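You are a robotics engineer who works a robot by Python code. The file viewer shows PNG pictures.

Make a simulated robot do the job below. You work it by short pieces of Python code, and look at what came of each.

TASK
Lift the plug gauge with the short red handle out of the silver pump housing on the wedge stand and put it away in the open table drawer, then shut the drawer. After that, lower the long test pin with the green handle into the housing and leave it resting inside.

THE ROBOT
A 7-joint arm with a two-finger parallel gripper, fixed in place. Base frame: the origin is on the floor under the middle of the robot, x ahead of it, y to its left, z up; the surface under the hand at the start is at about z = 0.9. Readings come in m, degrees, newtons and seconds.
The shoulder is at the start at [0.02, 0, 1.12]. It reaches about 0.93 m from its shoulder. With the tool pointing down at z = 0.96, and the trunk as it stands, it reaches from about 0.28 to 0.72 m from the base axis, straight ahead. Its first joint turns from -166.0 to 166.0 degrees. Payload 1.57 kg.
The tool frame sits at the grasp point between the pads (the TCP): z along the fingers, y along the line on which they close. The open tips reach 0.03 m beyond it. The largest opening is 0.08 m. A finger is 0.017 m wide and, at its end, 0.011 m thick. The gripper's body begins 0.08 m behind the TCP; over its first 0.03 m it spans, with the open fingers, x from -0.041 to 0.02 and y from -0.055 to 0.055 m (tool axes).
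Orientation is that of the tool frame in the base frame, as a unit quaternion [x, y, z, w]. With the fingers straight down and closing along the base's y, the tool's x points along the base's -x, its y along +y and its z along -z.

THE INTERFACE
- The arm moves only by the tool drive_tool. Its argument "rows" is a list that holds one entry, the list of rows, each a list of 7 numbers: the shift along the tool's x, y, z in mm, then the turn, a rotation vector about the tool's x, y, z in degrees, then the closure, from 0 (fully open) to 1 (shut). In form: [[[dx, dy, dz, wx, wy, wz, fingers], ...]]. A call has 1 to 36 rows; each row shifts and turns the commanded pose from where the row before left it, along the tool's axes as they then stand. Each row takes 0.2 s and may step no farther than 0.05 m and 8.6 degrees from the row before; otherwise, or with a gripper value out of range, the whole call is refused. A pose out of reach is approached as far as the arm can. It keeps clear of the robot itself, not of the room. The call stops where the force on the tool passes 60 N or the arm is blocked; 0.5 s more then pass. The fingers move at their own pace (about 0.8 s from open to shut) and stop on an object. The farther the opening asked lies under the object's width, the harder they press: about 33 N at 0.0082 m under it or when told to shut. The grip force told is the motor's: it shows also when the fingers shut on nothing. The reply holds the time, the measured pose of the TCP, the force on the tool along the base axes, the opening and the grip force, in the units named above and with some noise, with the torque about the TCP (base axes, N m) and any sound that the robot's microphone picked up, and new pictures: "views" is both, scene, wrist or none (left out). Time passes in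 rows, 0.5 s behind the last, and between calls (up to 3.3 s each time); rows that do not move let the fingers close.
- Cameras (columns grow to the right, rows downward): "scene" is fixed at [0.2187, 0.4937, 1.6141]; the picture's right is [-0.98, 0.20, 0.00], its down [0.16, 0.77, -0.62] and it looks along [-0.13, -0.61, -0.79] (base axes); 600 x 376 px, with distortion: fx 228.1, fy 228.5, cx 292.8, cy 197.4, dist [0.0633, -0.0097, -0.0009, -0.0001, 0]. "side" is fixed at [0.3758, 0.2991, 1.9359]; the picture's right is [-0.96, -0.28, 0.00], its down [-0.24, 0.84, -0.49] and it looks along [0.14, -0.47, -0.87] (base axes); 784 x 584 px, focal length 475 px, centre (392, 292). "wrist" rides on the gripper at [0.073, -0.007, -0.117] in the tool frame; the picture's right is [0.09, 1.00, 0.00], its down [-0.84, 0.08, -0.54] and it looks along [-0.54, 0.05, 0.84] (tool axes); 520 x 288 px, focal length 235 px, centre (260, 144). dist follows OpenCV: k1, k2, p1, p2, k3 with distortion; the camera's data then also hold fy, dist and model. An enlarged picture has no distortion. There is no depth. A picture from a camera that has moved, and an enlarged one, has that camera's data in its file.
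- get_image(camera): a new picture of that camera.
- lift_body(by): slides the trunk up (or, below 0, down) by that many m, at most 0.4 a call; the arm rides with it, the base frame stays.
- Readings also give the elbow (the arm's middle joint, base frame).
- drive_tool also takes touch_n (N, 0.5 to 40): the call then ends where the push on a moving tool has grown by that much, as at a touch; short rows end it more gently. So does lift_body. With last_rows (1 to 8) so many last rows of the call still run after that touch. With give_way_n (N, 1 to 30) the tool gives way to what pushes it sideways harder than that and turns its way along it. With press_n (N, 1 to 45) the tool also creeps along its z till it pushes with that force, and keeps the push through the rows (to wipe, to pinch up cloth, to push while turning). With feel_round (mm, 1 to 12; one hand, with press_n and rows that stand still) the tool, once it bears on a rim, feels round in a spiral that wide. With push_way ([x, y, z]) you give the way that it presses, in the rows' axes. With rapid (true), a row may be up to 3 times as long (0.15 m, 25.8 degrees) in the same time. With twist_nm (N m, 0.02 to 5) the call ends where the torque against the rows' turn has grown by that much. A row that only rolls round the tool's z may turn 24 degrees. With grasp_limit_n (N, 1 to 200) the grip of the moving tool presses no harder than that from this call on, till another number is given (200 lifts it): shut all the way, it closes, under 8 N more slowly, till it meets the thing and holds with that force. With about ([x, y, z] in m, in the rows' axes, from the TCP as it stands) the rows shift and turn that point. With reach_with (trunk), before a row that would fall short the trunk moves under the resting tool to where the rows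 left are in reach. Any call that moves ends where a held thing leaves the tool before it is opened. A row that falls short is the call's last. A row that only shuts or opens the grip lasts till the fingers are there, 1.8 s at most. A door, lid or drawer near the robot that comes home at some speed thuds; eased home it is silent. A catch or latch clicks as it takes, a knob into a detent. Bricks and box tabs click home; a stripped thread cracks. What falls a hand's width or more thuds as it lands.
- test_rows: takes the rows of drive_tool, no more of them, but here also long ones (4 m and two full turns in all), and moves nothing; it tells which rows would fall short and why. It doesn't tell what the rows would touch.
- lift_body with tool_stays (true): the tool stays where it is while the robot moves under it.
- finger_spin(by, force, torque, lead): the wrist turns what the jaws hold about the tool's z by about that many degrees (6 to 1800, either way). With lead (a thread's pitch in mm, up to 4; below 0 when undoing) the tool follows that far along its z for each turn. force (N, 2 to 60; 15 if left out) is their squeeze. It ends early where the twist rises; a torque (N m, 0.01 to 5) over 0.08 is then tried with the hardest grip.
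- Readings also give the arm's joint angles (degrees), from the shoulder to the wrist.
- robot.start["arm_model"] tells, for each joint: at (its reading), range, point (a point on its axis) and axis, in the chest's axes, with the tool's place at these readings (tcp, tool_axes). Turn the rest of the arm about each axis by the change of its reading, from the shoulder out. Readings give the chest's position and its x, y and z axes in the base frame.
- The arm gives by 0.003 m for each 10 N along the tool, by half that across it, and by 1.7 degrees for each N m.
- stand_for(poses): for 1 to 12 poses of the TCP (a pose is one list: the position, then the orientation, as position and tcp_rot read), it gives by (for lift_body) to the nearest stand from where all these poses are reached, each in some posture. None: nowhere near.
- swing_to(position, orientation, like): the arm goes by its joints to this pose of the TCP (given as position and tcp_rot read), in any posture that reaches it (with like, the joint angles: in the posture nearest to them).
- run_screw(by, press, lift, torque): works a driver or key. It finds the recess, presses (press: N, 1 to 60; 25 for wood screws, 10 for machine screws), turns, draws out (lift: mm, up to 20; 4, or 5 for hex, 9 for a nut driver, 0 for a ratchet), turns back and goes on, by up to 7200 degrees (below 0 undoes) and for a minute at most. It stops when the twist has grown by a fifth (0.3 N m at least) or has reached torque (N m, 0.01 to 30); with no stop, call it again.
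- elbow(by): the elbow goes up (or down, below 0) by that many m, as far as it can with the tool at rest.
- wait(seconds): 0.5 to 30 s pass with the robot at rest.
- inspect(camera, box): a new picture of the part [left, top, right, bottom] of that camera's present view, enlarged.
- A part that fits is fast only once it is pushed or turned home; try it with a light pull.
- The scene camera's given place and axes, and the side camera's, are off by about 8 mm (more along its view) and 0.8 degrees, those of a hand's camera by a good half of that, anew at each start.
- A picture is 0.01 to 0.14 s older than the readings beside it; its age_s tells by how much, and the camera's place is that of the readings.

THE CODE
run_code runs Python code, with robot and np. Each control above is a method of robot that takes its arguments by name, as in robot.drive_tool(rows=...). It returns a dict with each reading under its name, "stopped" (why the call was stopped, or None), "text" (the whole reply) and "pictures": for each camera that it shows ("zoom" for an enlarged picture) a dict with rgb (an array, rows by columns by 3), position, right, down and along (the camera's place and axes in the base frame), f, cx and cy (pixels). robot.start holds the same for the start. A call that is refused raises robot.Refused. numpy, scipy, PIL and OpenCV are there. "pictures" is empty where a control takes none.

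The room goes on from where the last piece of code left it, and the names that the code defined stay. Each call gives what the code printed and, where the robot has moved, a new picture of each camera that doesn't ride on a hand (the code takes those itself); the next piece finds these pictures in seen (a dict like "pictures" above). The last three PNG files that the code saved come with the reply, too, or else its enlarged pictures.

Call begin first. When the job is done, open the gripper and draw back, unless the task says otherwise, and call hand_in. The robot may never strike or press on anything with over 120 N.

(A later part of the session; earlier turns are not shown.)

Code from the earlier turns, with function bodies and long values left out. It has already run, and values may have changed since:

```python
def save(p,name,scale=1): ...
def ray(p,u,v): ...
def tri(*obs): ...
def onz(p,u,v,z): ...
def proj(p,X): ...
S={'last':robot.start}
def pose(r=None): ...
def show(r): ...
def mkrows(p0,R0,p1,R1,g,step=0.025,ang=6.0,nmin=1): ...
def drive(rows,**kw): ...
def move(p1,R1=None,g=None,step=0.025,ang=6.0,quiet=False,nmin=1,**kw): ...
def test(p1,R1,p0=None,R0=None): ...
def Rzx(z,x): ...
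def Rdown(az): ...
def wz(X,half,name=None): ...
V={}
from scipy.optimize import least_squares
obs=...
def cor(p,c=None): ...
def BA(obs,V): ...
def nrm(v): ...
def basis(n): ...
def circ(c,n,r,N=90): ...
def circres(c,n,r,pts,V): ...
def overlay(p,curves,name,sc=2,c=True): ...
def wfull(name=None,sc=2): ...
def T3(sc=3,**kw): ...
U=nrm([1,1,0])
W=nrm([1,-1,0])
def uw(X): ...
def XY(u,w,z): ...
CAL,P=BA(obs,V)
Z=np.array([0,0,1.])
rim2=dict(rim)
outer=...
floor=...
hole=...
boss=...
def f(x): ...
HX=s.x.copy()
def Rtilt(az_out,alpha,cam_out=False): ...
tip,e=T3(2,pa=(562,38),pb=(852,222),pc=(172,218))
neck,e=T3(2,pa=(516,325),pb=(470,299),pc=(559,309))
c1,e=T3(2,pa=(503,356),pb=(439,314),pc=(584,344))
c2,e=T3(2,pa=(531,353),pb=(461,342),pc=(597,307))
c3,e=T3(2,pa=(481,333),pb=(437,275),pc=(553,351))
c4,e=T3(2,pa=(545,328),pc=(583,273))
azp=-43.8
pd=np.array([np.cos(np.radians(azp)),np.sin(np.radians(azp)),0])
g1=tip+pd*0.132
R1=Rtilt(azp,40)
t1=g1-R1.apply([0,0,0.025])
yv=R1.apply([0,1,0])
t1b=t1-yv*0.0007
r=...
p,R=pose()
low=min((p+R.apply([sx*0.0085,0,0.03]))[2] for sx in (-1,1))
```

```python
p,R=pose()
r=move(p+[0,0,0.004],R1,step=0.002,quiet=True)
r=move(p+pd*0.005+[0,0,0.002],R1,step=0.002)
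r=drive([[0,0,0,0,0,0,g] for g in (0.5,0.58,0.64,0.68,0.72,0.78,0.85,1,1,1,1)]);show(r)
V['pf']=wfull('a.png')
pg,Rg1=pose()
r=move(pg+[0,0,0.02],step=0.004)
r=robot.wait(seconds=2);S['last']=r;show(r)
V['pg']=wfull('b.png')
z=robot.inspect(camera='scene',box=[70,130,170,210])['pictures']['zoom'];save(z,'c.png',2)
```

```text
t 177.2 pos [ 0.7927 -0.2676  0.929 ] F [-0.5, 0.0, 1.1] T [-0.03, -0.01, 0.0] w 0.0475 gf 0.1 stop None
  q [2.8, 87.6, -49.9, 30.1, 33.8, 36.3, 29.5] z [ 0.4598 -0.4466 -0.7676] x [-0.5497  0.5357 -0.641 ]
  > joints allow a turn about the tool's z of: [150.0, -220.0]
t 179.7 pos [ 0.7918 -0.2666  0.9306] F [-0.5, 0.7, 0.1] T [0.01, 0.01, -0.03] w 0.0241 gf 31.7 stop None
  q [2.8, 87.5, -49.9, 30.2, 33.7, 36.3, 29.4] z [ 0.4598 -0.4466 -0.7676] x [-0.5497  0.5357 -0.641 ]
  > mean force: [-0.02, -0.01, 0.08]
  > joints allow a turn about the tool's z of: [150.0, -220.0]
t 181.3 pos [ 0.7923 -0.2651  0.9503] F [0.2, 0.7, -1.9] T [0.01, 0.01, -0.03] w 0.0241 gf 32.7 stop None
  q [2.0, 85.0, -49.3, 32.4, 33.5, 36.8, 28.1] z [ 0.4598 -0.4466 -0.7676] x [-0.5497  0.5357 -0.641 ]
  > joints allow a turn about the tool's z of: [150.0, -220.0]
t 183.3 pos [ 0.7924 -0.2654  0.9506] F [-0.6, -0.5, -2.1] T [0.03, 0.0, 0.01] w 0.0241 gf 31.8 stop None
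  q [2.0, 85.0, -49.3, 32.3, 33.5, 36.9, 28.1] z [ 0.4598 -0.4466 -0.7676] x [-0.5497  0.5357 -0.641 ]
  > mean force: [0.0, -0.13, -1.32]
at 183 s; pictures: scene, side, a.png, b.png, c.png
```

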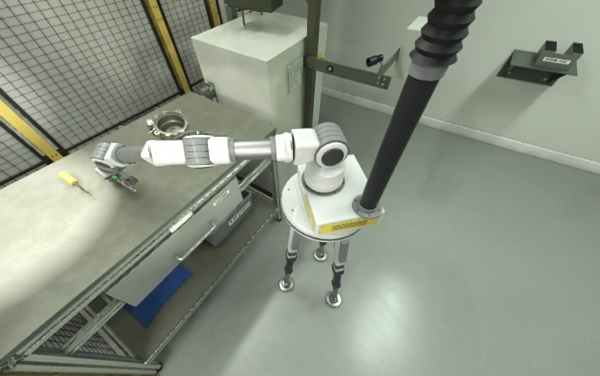

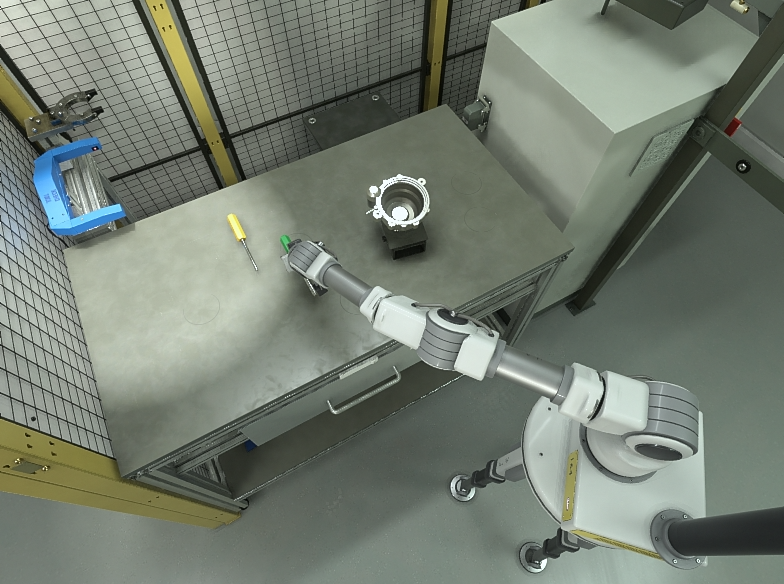

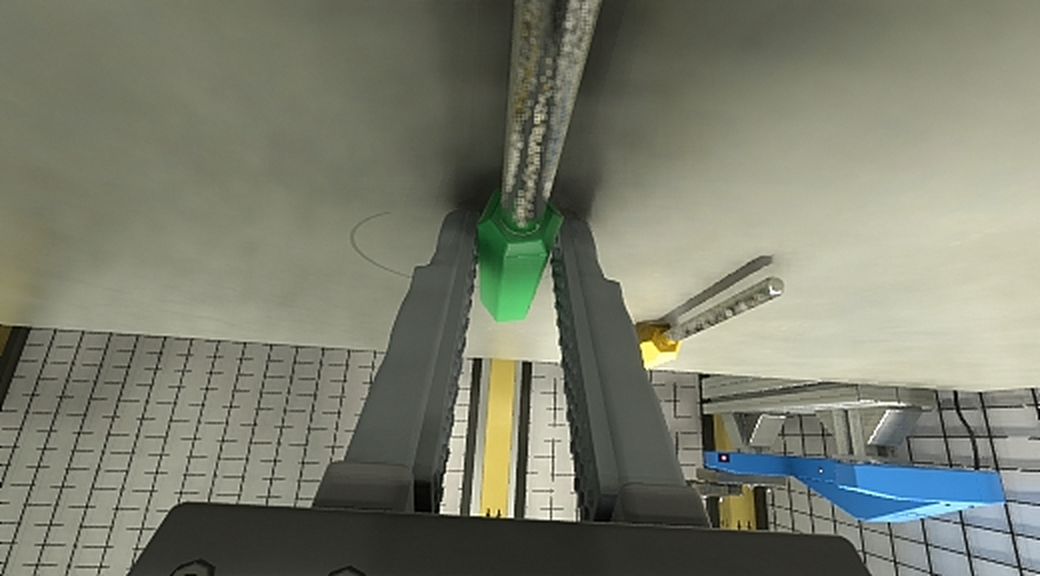

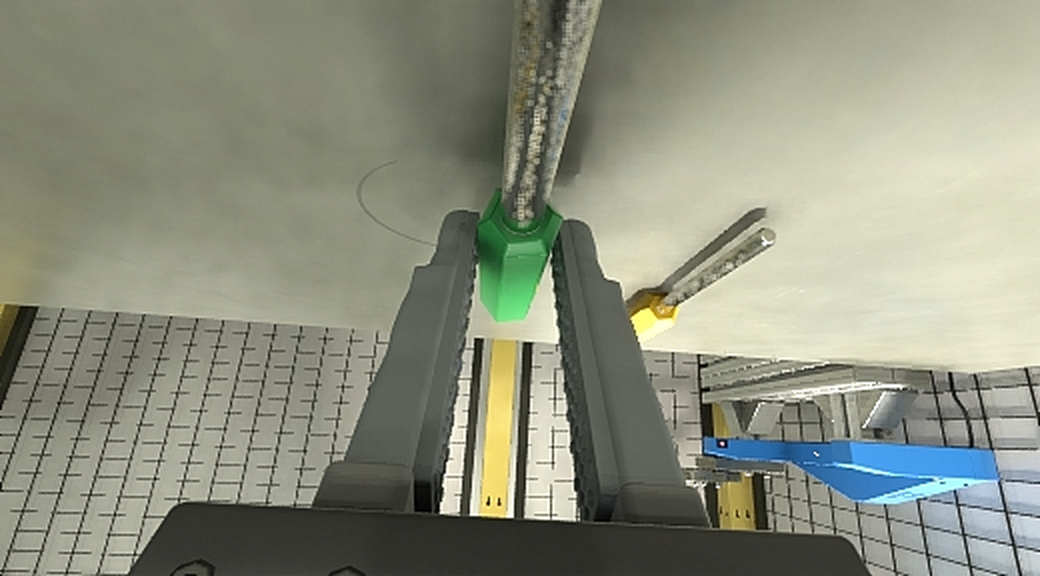

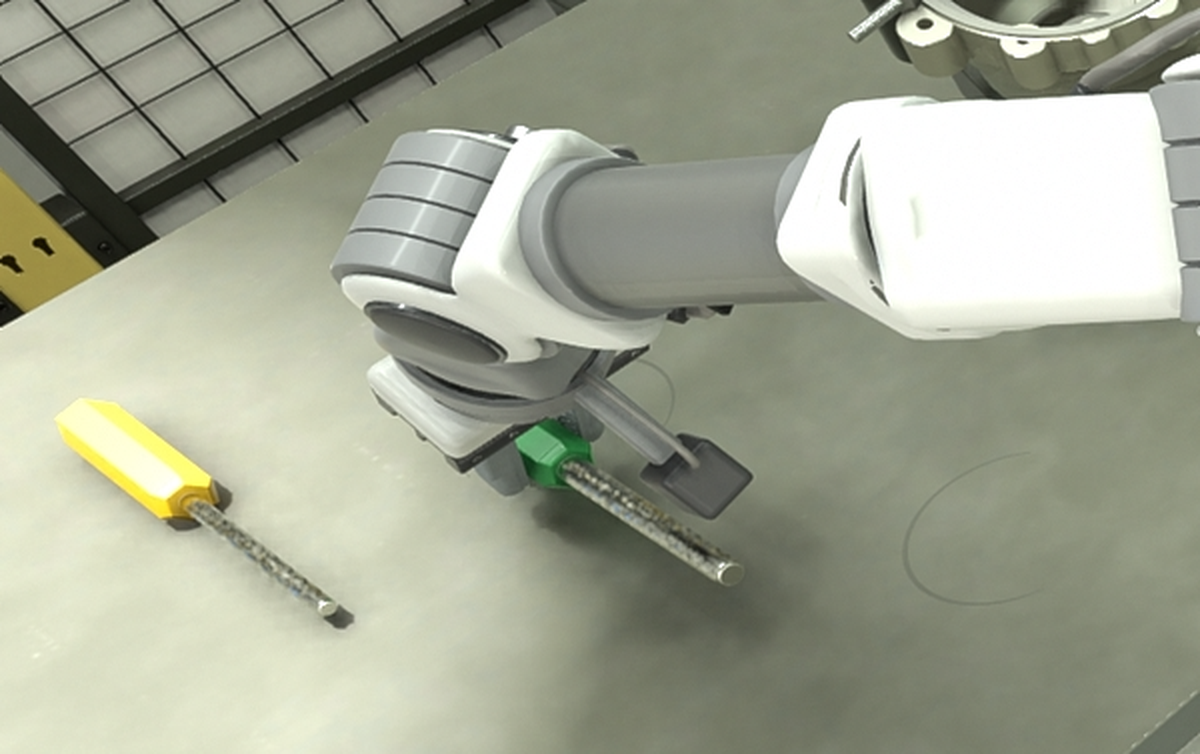

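```python
shift=-0.06*U-0.166*W
r=move(pg+shift+[0,0,0.025],Rg1,step=0.012,quiet=True)
r=move(pg+shift+[0,0,0.010],Rg1,step=0.005,quiet=True)
r=move(pg+shift+[0,0,-0.006],Rg1,step=0.001,touch_n=2.5)
r=robot.wait(seconds=1);S['last']=r;show(r)
V['ph']=wfull('a.png')
```

```text
t 191.1 pos [ 0.6318 -0.1911  0.9307] F [-0.2, 0.1, 0.5] T [0.0, 0.03, 0.01] w 0.0241 gf 32.1 stop stopped in row 14: the force on the tool changed by as much as was asked; the commanded pose now lies on the row's line, as far along as the tool got
  q [-13.2, 59.1, -33.0, 95.3, 34.7, 0.2, 11.8] z [ 0.4598 -0.4466 -0.7676] x [-0.5497  0.5357 -0.641 ]
  > joints allow a turn about the tool's z of: [290.0, -360.0]
  > stopped in row 14: the force on the tool changed by as much as was asked; the commanded pose now lies on the row's line, as far along as the tool got
t 192.1 pos [ 0.6318 -0.1911  0.9307] F [0.8, 0.2, 0.7] T [0.02, 0.02, 0.01] w 0.0241 gf 31.8 stop None
  q [-13.2, 59.1, -33.0, 95.3, 34.7, 0.2, 11.8] z [ 0.4598 -0.4466 -0.7676] x [-0.5497  0.5357 -0.641 ]
  > mean force: [0.12, -0.11, 0.0]
at 192 s; pictures: scene, side, a.png
```

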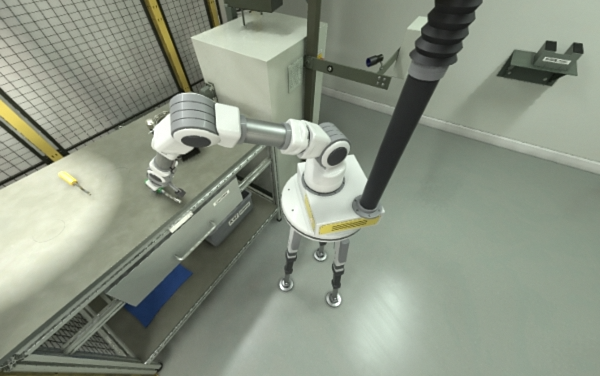

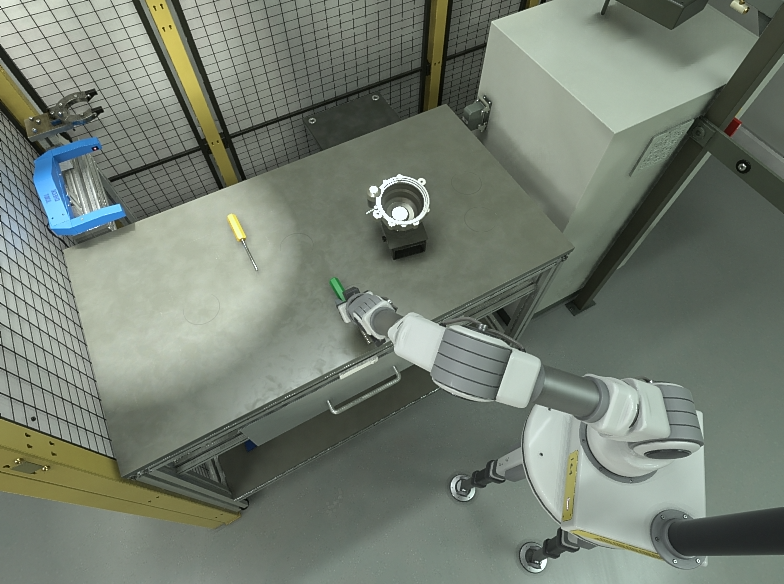

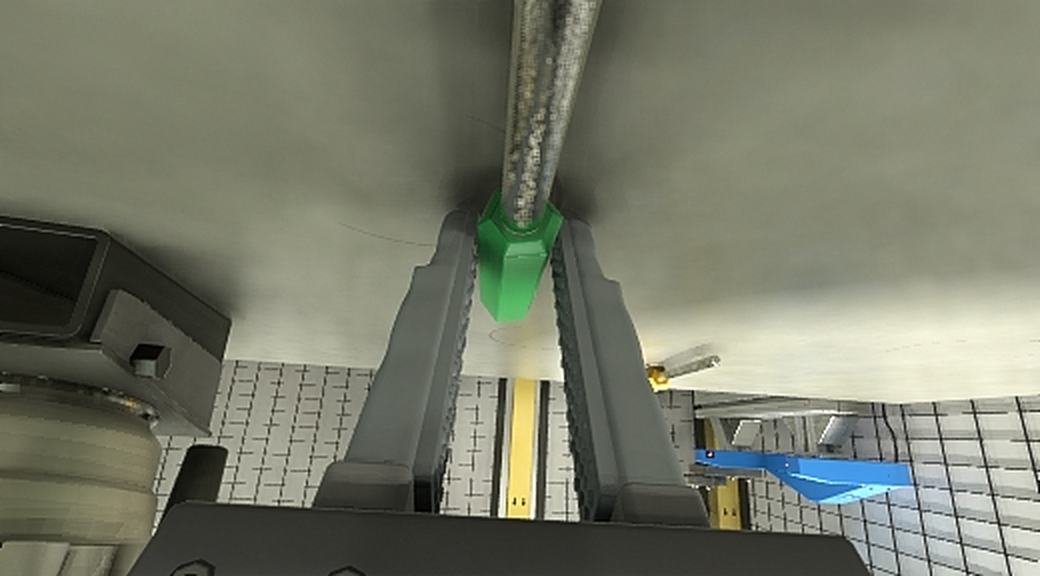

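```python
r=drive([[0,0,0,0,0,0,g] for g in (0.78,0.7,0.64,0.56,0.48,0.4,0.4,0.4)]);show(r)
p,R=pose()
r=move(p+[0,0,0.05],step=0.008,quiet=True)
tip2=tip+shift;tip2[2]=0.911
g2=tip2+pd*0.155
R2=Rtilt(azp,0)
r=move(g2+[0,0,0.085],R2,step=0.012,ang=3,quiet=True)
r=move(g2+[0,0,0.075],R2)
V['pi']=wfull('a.png')
p,R=pose()
overlay(V['pi'],[[tip2,tip2+pd*0.112],[g2+pd*s+np.cross(Z,pd)*w for s,w in ((-0.036,-0.0125),(-0.036,0.0125),(0.04,0.0125),(0.04,-0.0125),(-0.036,-0.0125))]],'a.png')
```

```text
t 194.2 pos [ 0.6318 -0.191   0.9306] F [0.1, -0.2, 0.7] T [0.0, -0.03, 0.01] w 0.0476 gf 0.0 stop None
  q [-13.2, 59.1, -33.0, 95.3, 34.7, 0.2, 11.8] z [ 0.4598 -0.4466 -0.7676] x [-0.5497  0.5357 -0.641 ]
  > mean force: [-0.09, 0.18, 0.08]
  > joints allow a turn about the tool's z of: [290.0, -360.0]
t 200.0 pos [ 0.6563 -0.2145  0.9862] F [0.3, -0.1, -0.2] T [0.02, 0.02, -0.02] w 0.0476 gf 0.1 stop None
  q [7.7, 68.9, -30.6, 44.9, 29.9, 72.1, 13.3] z [-0.0045 -0.0004 -1.    ] x [-0.7275  0.6862  0.003 ]
  > joints allow a turn about the tool's z of: [160.0, -200.0]
at 200 s; pictures: scene, side, a.png
```

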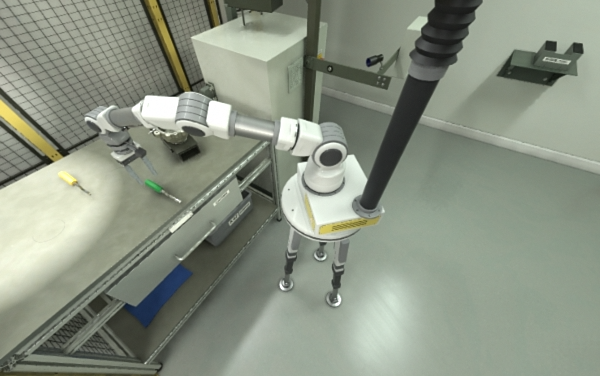

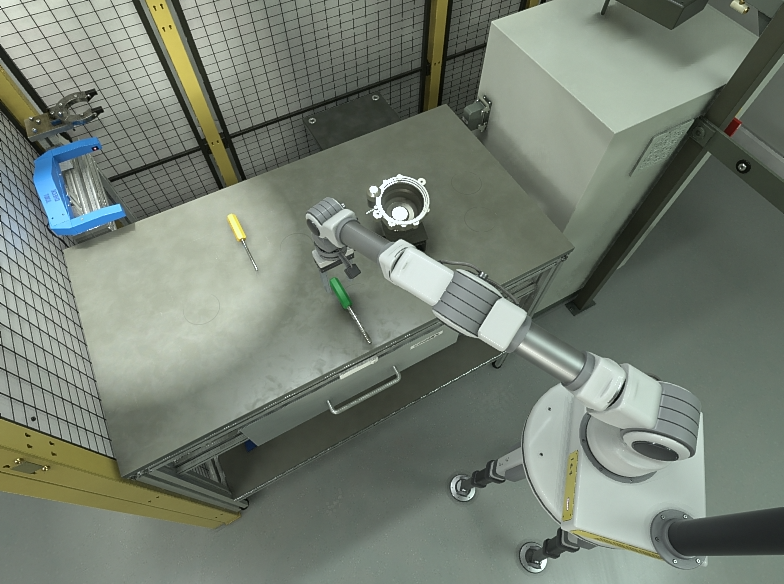

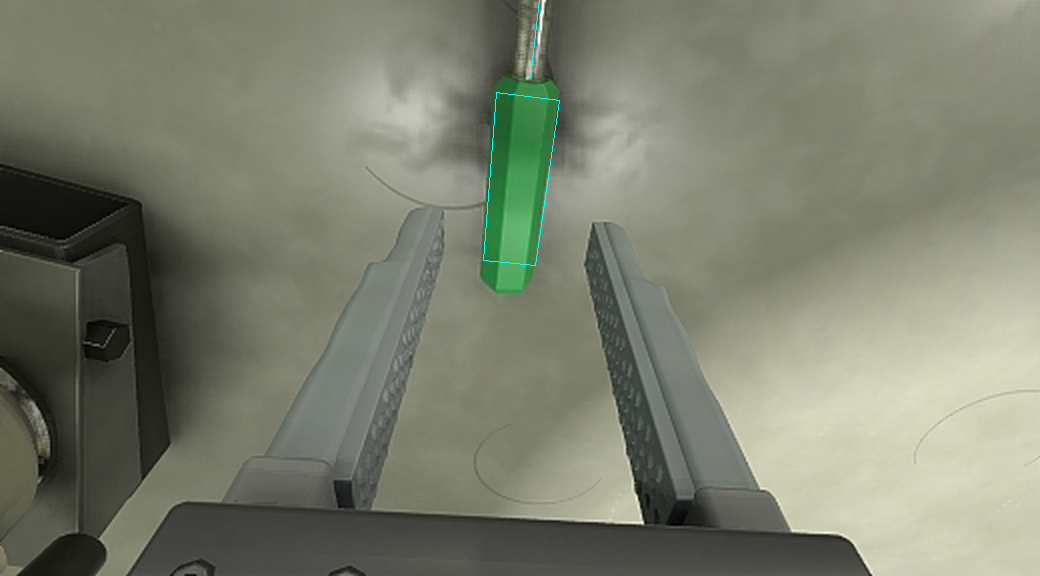

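```python
t2=g2-R2.apply([0,1,0])*0.001;t2[2]=0.9325
r=move(t2+[0,0,0.012],R2,step=0.006,touch_n=4,quiet=True)
r=move(t2,R2,step=0.002,touch_n=3)
r=drive([[0,0,0,0,0,0,g] for g in (0.5,0.58,0.64,0.68,0.72,0.78,0.85,1,1,1,1)]);show(r)
V['pj']=wfull('a.png')
pg2,Rg2=pose()
r=move(pg2+[0,0,0.03],step=0.004)
r=robot.wait(seconds=2);S['last']=r;show(r)
V['pk']=wfull('b.png')
z=robot.inspect(camera='side',box=[295,240,415,360])['pictures']['zoom'];save(z,'c.png');V['sk']=z
```

```text
t 203.7 pos [ 0.6563 -0.2148  0.9336] F [0.1, -0.7, 0.1] T [0.02, 0.0, -0.03] w 0.0476 gf 0.1 stop None
  q [8.0, 72.8, -29.3, 45.8, 30.5, 66.7, 13.3] z [ 0.0037 -0.0015 -1.    ] x [-0.7231  0.6907 -0.0037]
  > joints allow a turn about the tool's z of: [170.0, -200.0]
t 206.4 pos [ 0.6564 -0.2147  0.9336] F [0.2, 0.6, 0.0] T [0.0, -0.03, 0.01] w 0.0239 gf 32.1 stop None
  q [8.0, 72.8, -29.2, 45.8, 30.5, 66.7, 13.3] z [ 0.0056 -0.0022 -1.    ] x [-0.7249  0.6888 -0.0056]
  > mean force: [-0.1, 0.07, 0.11]
  > joints allow a turn about the tool's z of: [170.0, -200.0]
t 208.4 pos [ 0.656  -0.2151  0.9627] F [-0.2, 0.2, -2.4] T [-0.02, -0.02, -0.02] w 0.0239 gf 32.2 stop None
  q [7.8, 70.0, -29.5, 46.5, 29.8, 68.7, 13.4] z [ 0.0056 -0.0022 -1.    ] x [-0.7249  0.6888 -0.0056]
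  > joints allow a turn about the tool's z of: [170.0, -200.0]
t 210.4 pos [ 0.6562 -0.2151  0.9624] F [-0.7, -0.9, -1.7] T [-0.03, 0.01, 0.01] w 0.0239 gf 32.3 stop None
  q [7.8, 70.0, -29.5, 46.5, 29.8, 68.7, 13.5] z [ 0.0056 -0.0022 -1.    ] x [-0.7249  0.6888 -0.0056]
  > mean force: [0.06, -0.03, -1.39]
at 210 s; pictures: scene, side, a.png, b.png, c.png
```

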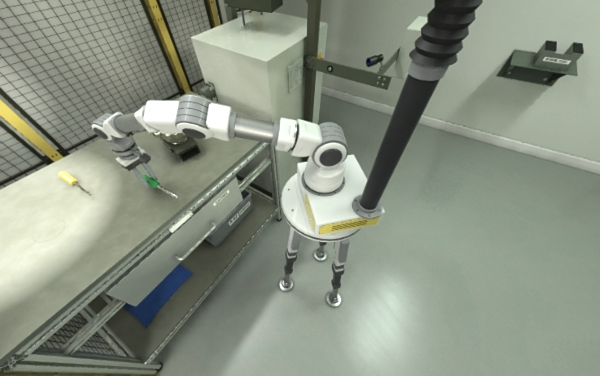

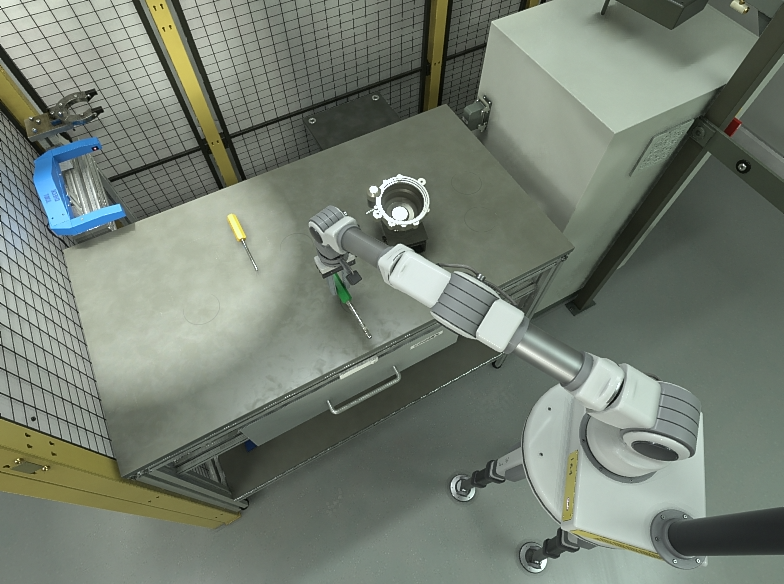

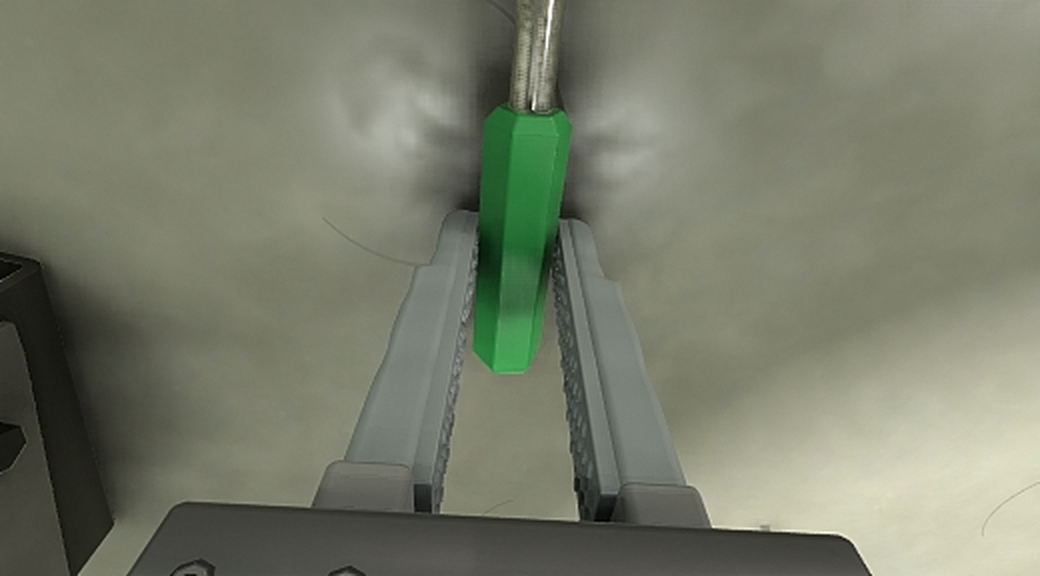

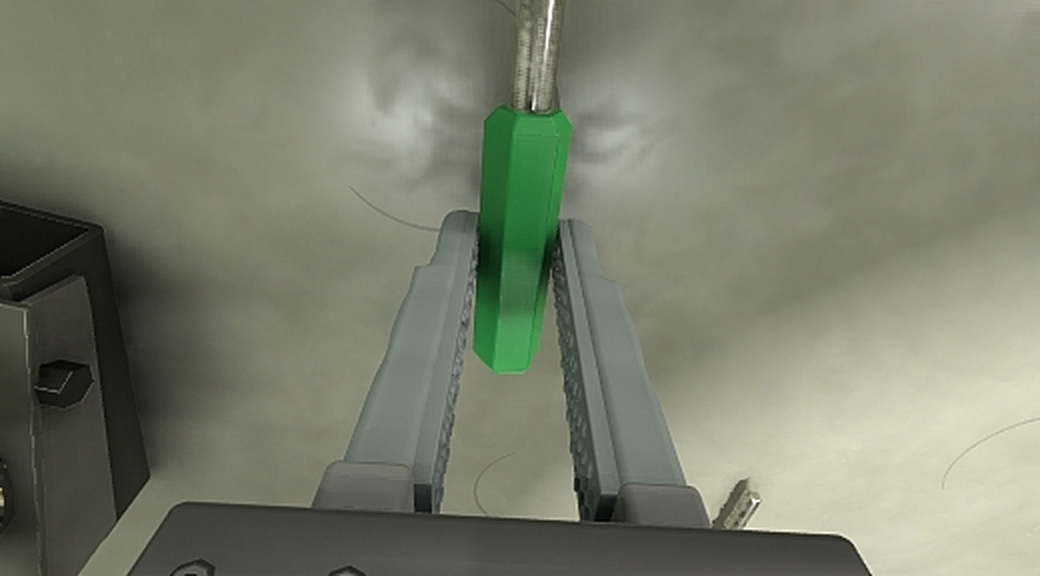

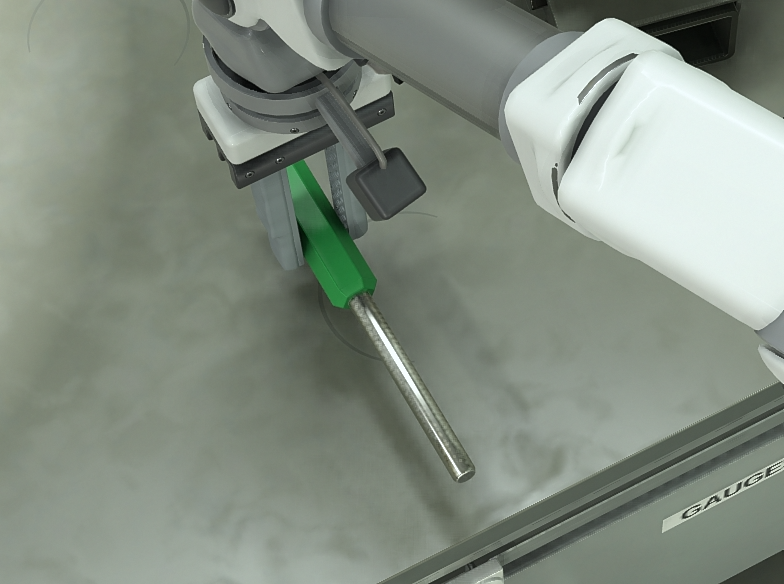

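```python
obs2=dict(obs)
obs2['ptip']={'pa':(562,38),'pb':(852,222),'pc':(172,218)}
obs2['pneck']={'pa':(516,325),'pb':(470,299),'pc':(559,309),'pd':(521,187)}
obs2['pc1']={'pa':(503,356),'pb':(439,314),'pc':(584,344),'pd':(487,254)}
obs2['pc2']={'pa':(531,353),'pb':(461,342),'pc':(597,307),'pd':(559,252)}
obs2['pc3']={'pa':(481,333),'pb':(437,275),'pc':(553,351),'pd':(445,200)}
obs2['pc4']={'pa':(545,328),'pc':(583,273),'pd':(589,195)}
obs2['L1']=dict(obs['L1'],ha=(829,243),k=(795,326));obs2['L2']=dict(obs['L2'],ha=(239,422),k=(196,333))
obs2['N']=dict(obs['N'],ha=(824,312))
names=list(obs2)
X0=[tri(*[(V[k],u/2,v/2) for k,(u,v) in obs2[n].items()])[0] for n in names]
keys=sorted({k for n in names for k in obs2[n]})
def res(x):
    c=x[:6];out=[];Vc={k:cor(V[k],c) for k in keys}
    for i,n in enumerate(names):
        X=x[6+3*i:9+3*i]
        for k,(u,v) in obs2[n].items(): out+=list((proj(Vc[k],X)-np.array([u,v])/2)/1.3)
        if n in('ptip','pneck','pc3','pc4'): out.append((X[2]-0.911)/0.0007)
    return np.r_[out,c[:3]/0.004,c[3:]/np.radians(0.5)]
s=least_squares(res,np.r_[np.zeros(6),np.ravel(X0)],loss='soft_l1')
CAL_old=CAL.copy();CAL=s.x[:6];print(CAL[:3]*1000,np.degrees(CAL[3:]),np.sqrt(np.mean(s.fun**2)))
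P2={n:s.x[6+3*i:9+3*i] for i,n in enumerate(names)}
for n in('L1','L2','N','K','ptip','pneck','pc1','pc2','pc3','pc4'): print(n,P2[n])
print('shaft len',np.linalg.norm(P2['ptip']-P2['pneck']))
def f(x):
    c=x[:3];n=nrm([x[3],x[4],1])
    return circres(c,n,x[5],rim2,V)+circres(c+n*x[6],n,x[7],outer,V)+circres(c+n*x[8],n,x[9],floor,V)+circres(c+n*x[10],n,x[11],hole,V)+circres(c+n*x[12],n,x[13],boss,V)
s=least_squares(f,HX,loss='soft_l1');HX=s.x;print(HX,np.std(s.fun))
RC=HX[:3];RN=nrm([HX[3],HX[4],1]);print(RN,np.degrees(np.arccos(RN[2])),np.degrees(np.arctan2(RN[1],RN[0])))
p,R=V['pk']['tcp']
for (u,v,zz) in [(534,108,0.0226),(540,0,0.0226),(510,373,0.0136)]:
    print(R.inv().apply(onz(cor(V['pk']),u/2,v/2,p[2]-zz)-p))
r=robot.wait(seconds=4);print(r['text'])
```

```text
[ 0.9853 -2.8018  4.7993] [-0.4092 -0.0154 -0.1932] 0.9098411682681828
L1 [ 0.6067 -0.3775  1.0467]
L2 [ 0.5291 -0.4951  1.0589]
N [ 0.6132 -0.3882  1.0572]
K [ 0.6316 -0.4281  1.069 ]
ptip [ 0.7064 -0.1835  0.9111]
pneck [ 0.7848 -0.2617  0.9112]
pc1 [ 0.7849 -0.2681  0.9219]
pc2 [ 0.7925 -0.2591  0.9208]
pc3 [ 0.779  -0.2735  0.9123]
pc4 [ 0.7941 -0.2543  0.9106]
shaft len 0.11076608460531571
[ 0.5611 -0.4337  1.0411 -0.1246  0.2024  0.0531  0.0104  0.0651 -0.0671  0.0364 -0.0684  0.0241 -0.0656  0.0202] 0.9931842760580203
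[-0.1212  0.1969  0.9729] 13.36798058879037 121.61029948668492
[0.045  0.0004 0.0224]
[ 0.07   -0.0008  0.0222]
[-0.045   0.0012  0.0139]
time: 214.4
position: [0.6562, -0.2151, 0.9624]
tcp_rot: [0.371, 0.929, 0.0, 0.003]
wrist_force: [-0.6, 0.4, -1.3]
mean force: [-0.08, -0.08, -1.46]
ft_torque: [-0.04, -0.02, 0.02]
grip_width: 0.0239
grip_force: 31.7
joint angles: [7.8, 70.0, -29.5, 46.5, 29.8, 68.7, 13.5]
elbow: [0.3635, -0.0615, 1.2843]
trunk travel left (down, up): [-0.367, 0.113]
chest position: [-0.0001, -0.0003, 1.1865]
chest axes: [[1.0, 0.0, -0.0001], [0.0, 1.0, 0.0], [0.0001, 0.0, 1.0]]
at 214 s; pictures: scene, side
```

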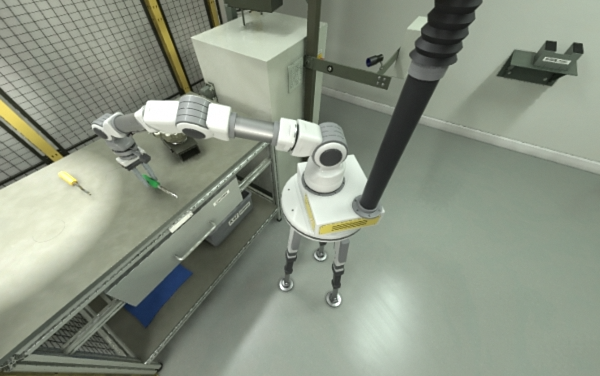

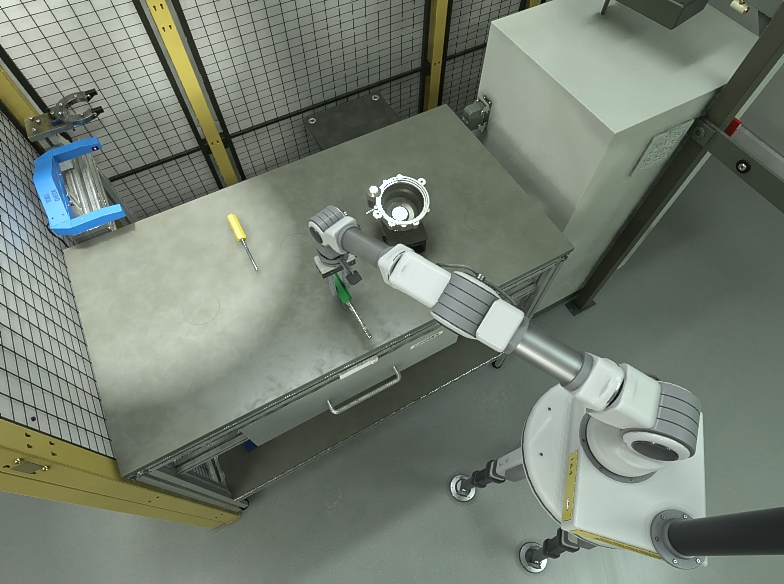

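```python
TIP=np.array([0.156,0,0.0225])
azh=np.degrees(np.arctan2(RN[1],RN[0]))+180
o=np.array([np.cos(np.radians(azh)),np.sin(np.radians(azh)),0])
Ah=nrm(o-RN*(o@RN));Yh=np.cross(RN,Ah);FC=RC+RN*HX[8]
def Rpin(beta):
    b=np.radians(beta);d=o*np.sin(b)+Z*np.cos(b)
    return Rzx(o*np.cos(b)-Z*np.sin(b),-d)
def hf(X): return np.array([(X-FC)@Ah,(X-FC)@Yh,(X-FC)@RN])
def tipnow():
    p,R=pose();return p+R.apply(TIP)
def tcp_for(t,R): return t-R.apply(TIP)
tf=FC+Ah*(-0.028)+RN*0.004
Ri=Rpin(26)
p,R=pose()
Pa=np.array([0.62,-0.22,1.18]);Pb=tcp_for(np.array([0.56,-0.28,1.12]),Ri);Pc=tcp_for(tf+[0,0,0.135],Ri);Pd=tcp_for(tf,Ri)
rows=mkrows(p,R,Pa,R,1,0.1,20)+mkrows(Pa,R,Pb,Ri,1,0.05,8)+mkrows(Pb,Ri,Pc,Ri,1,0.05,10)+mkrows(Pc,Ri,Pd,Ri,1,0.05,10)+mkrows(Pd,Ri,tcp_for(tf,Rpin(38)),Rpin(38),1,0.05,10)
print(robot.test_rows(rows=[rows])['text'],Pb,Pc,Pd)
r=move(Pa,R,step=0.015)
r=move(Pb,Ri,step=0.012,ang=2.5);print(r['elbow'])
V['pl']=wfull('a.png')
```

```text
every row is in reach [ 0.5852 -0.321   1.2701] [ 0.5797 -0.4639  1.2583] [ 0.5797 -0.4639  1.1233]
t 217.8 pos [ 0.6195 -0.223   1.1801] F [0.6, -0.8, -1.5] T [-0.02, 0.0, 0.03] w 0.0239 gf 32.2 stop None
  q [8.0, 52.5, -33.2, 44.3, 25.8, 88.0, 13.2] z [ 0.0056 -0.0022 -1.    ] x [-0.7249  0.6888 -0.0056]
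  > joints allow a turn about the tool's z of: [170.0, -200.0]
t 223.5 pos [ 0.5842 -0.3199  1.2691] F [-0.1, -0.7, -2.8] T [0.0, -0.01, -0.04] w 0.0239 gf 31.5 stop None
  q [-30.1, 42.8, -72.5, 96.8, 9.3, 11.4, 36.4] z [ 0.467  -0.7649 -0.4437] x [-0.2236  0.3834 -0.8961]
  > joints allow a turn about the tool's z of: [180.0, -270.0]
[0.2566, 0.0983, 1.4428]
at 224 s; pictures: scene, side, a.png
```

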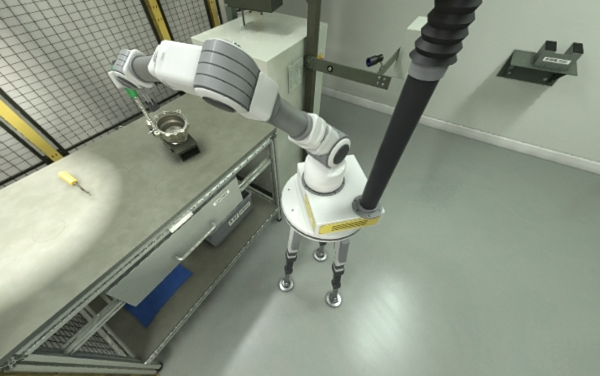

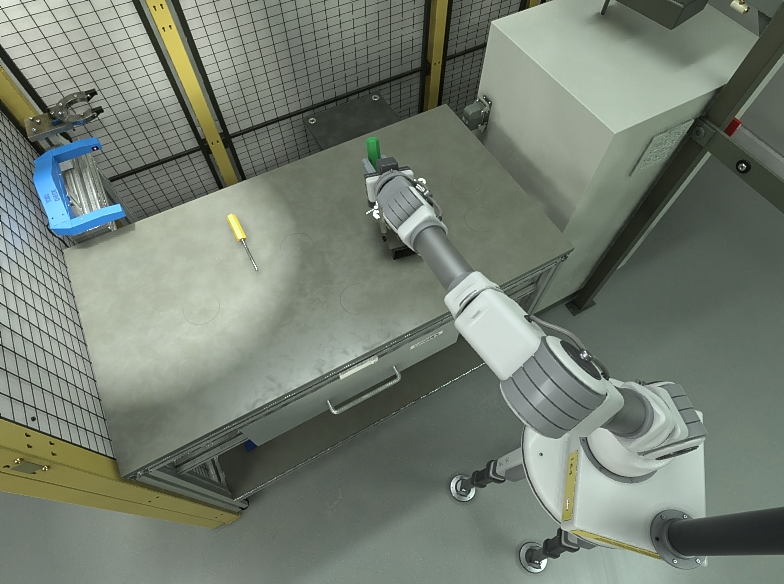

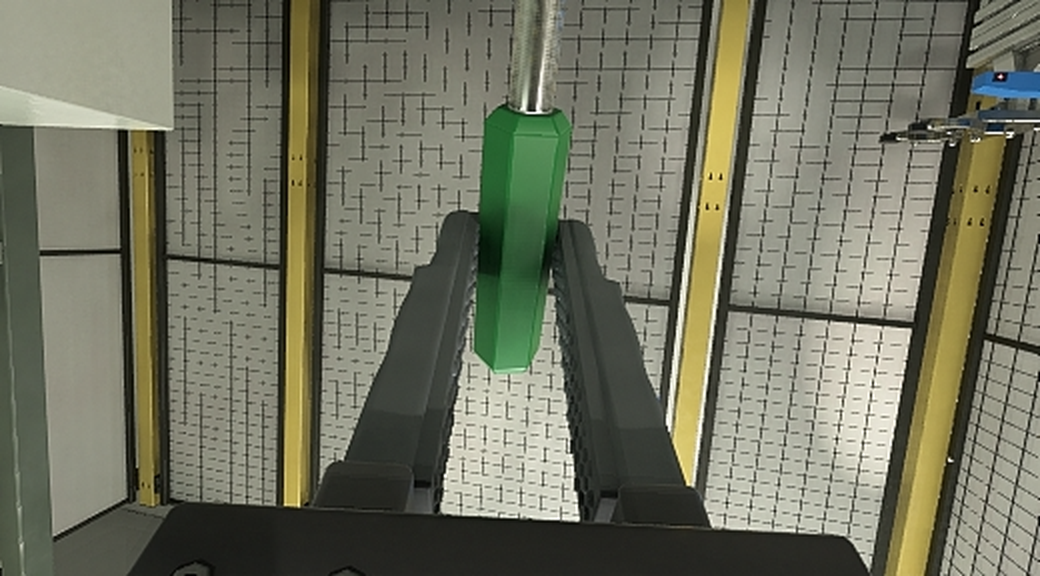

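```python
r=move(Pc,Ri,step=0.012,quiet=True)
r=move(tcp_for(tf+[0,0,0.095],Ri),Ri,step=0.005,touch_n=2.5)
print(tipnow(),hf(tipnow()))
def look(tag):
    a=robot.inspect(camera='side',box=[355,135,465,255])['pictures']['zoom']
    b=robot.inspect(camera='scene',box=[125,75,225,155])['pictures']['zoom']
    V['s'+tag]=a;V['c'+tag]=b
    save(a,'a.png');save(b,'b.png',2);V['w'+tag]=wfull('c.png')
    for z in (a,b): print('tip',proj(z,tipnow()),'rim centre',proj(z,RC),'L1',proj(z,P2['L1']))
look('1')
```

```text
t 228.7 pos [ 0.5807 -0.4612  1.2179] F [-1.0, -0.1, -1.4] T [0.03, -0.01, 0.0] w 0.0239 gf 32.2 stop None
  q [0.8, 43.7, -49.6, 87.3, 8.6, 1.7, 27.1] z [ 0.4728 -0.7643 -0.4385] x [-0.2306  0.3729 -0.8988]
  > joints allow a turn about the tool's z of: [210.0, -280.0]
[ 0.5554 -0.4202  1.0678] [-0.0079  0.0022  0.0965]
tip [360.0846 314.8414] rim centre [355.0007 327.7542] L1 [234.245  386.1639]
tip [249.7285 211.7438] rim centre [257.8648 230.4024] L1 [190.3077 269.5966]
at 229 s; pictures: scene, side, a.png, b.png, c.png
```

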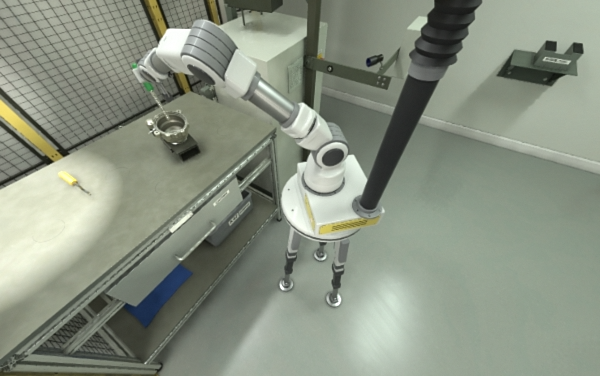

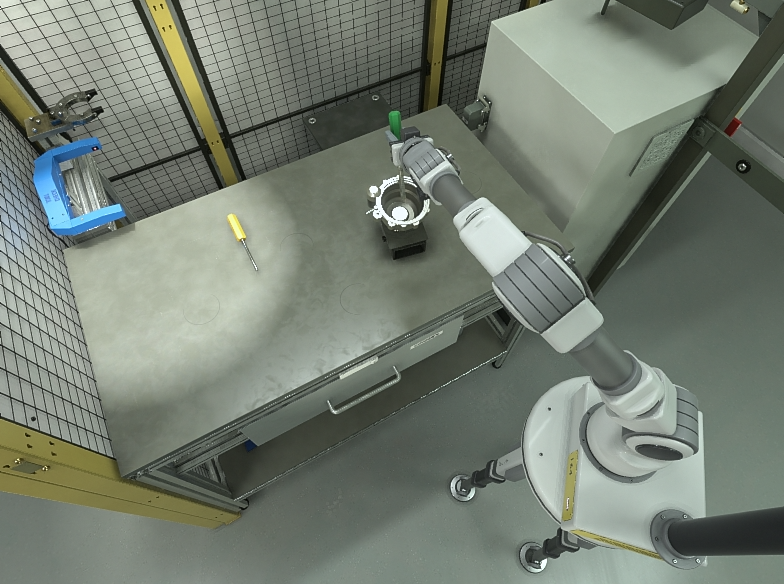

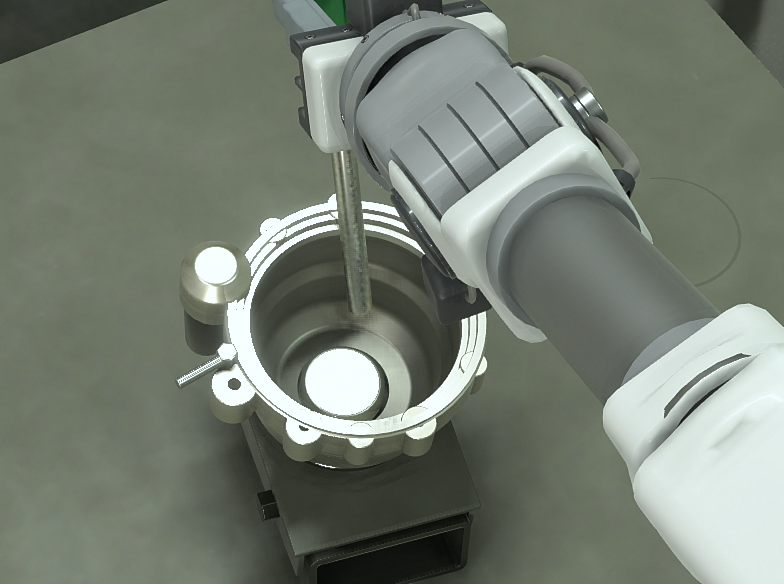

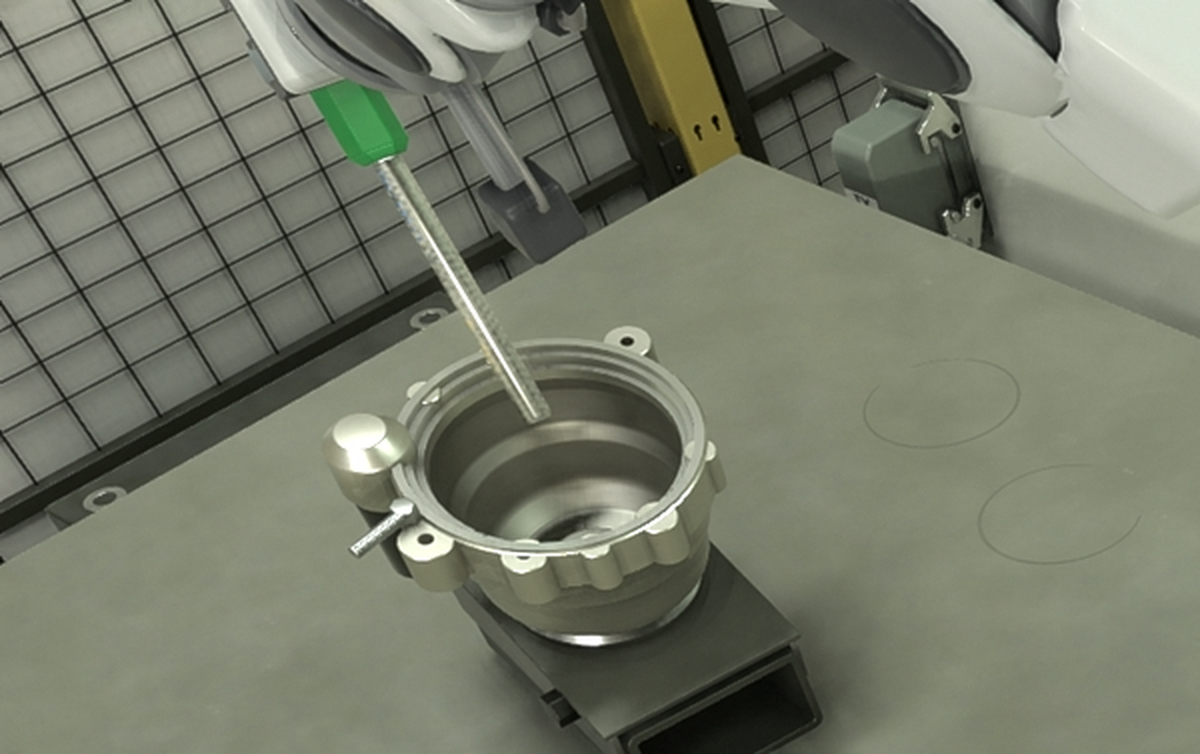

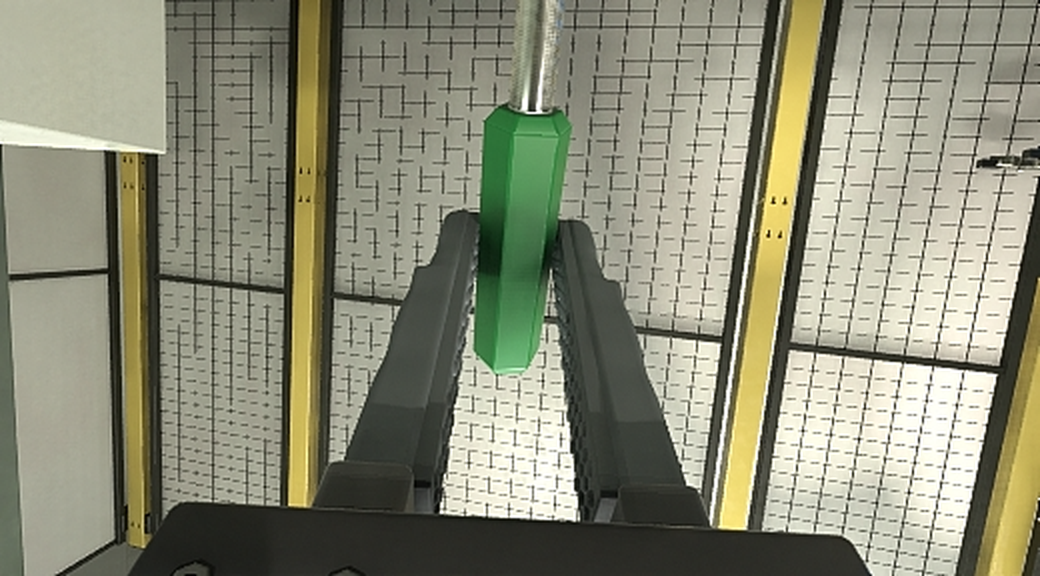

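```python
r=move(tcp_for(tf+[0,0,0.016],Ri),Ri,step=0.004,touch_n=2.5)
print(hf(tipnow()))
if not r['stopped']:
    r=move(tcp_for(tf+[0,0,-0.010],Ri),Ri,step=0.001,touch_n=1.6)
print(hf(tipnow()))
r=robot.wait(seconds=1.5);S['last']=r;show(r)
look('2')
```

```text
t 233.2 pos [ 0.5803 -0.4637  1.1409] F [0.6, -0.4, -1.3] T [-0.01, 0.02, 0.02] w 0.0239 gf 32.5 stop None
  q [1.6, 51.2, -48.2, 90.1, 11.7, -6.3, 29.4] z [ 0.4664 -0.7685 -0.438 ] x [-0.2272  0.3745 -0.899 ]
  > joints allow a turn about the tool's z of: [310.0, -340.0]
[-0.0238  0.0009  0.0211]
t 238.6 pos [ 0.5798 -0.4638  1.1188] F [-0.8, -0.3, 0.3] T [0.11, 0.02, 0.0] w 0.0239 gf 32.1 stop stopped in row 24: the force on the tool changed by as much as was asked; the commanded pose now lies on the row's line, as far along as the tool got
  q [2.3, 52.7, -46.8, 90.9, 11.9, -8.7, 29.7] z [ 0.4728 -0.7631 -0.4405] x [-0.2313  0.3749 -0.8977]
  > joints allow a turn about the tool's z of: [300.0, -340.0]
  > stopped in row 24: the force on the tool changed by as much as was asked; the commanded pose now lies on the row's line, as far along as the tool got
[-0.0294  0.0001 -0.0001]
t 240.1 pos [ 0.5798 -0.4638  1.1188] F [0.0, 0.5, -0.2] T [0.09, 0.0, 0.01] w 0.0239 gf 32.6 stop None
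  q [2.3, 52.7, -46.8, 90.9, 12.0, -8.8, 29.7] z [ 0.4708 -0.7645 -0.4403] x [-0.2307  0.375  -0.8979]
  > mean force: [0.01, 0.28, -0.34]
tip [359.0484 437.2257] rim centre [355.0007 327.7542] L1 [234.245  386.1639]
tip [296.776 303.489] rim centre [257.8648 230.4024] L1 [190.3077 269.5966]
at 240 s; pictures: scene, side, a.png, b.png, c.png
```

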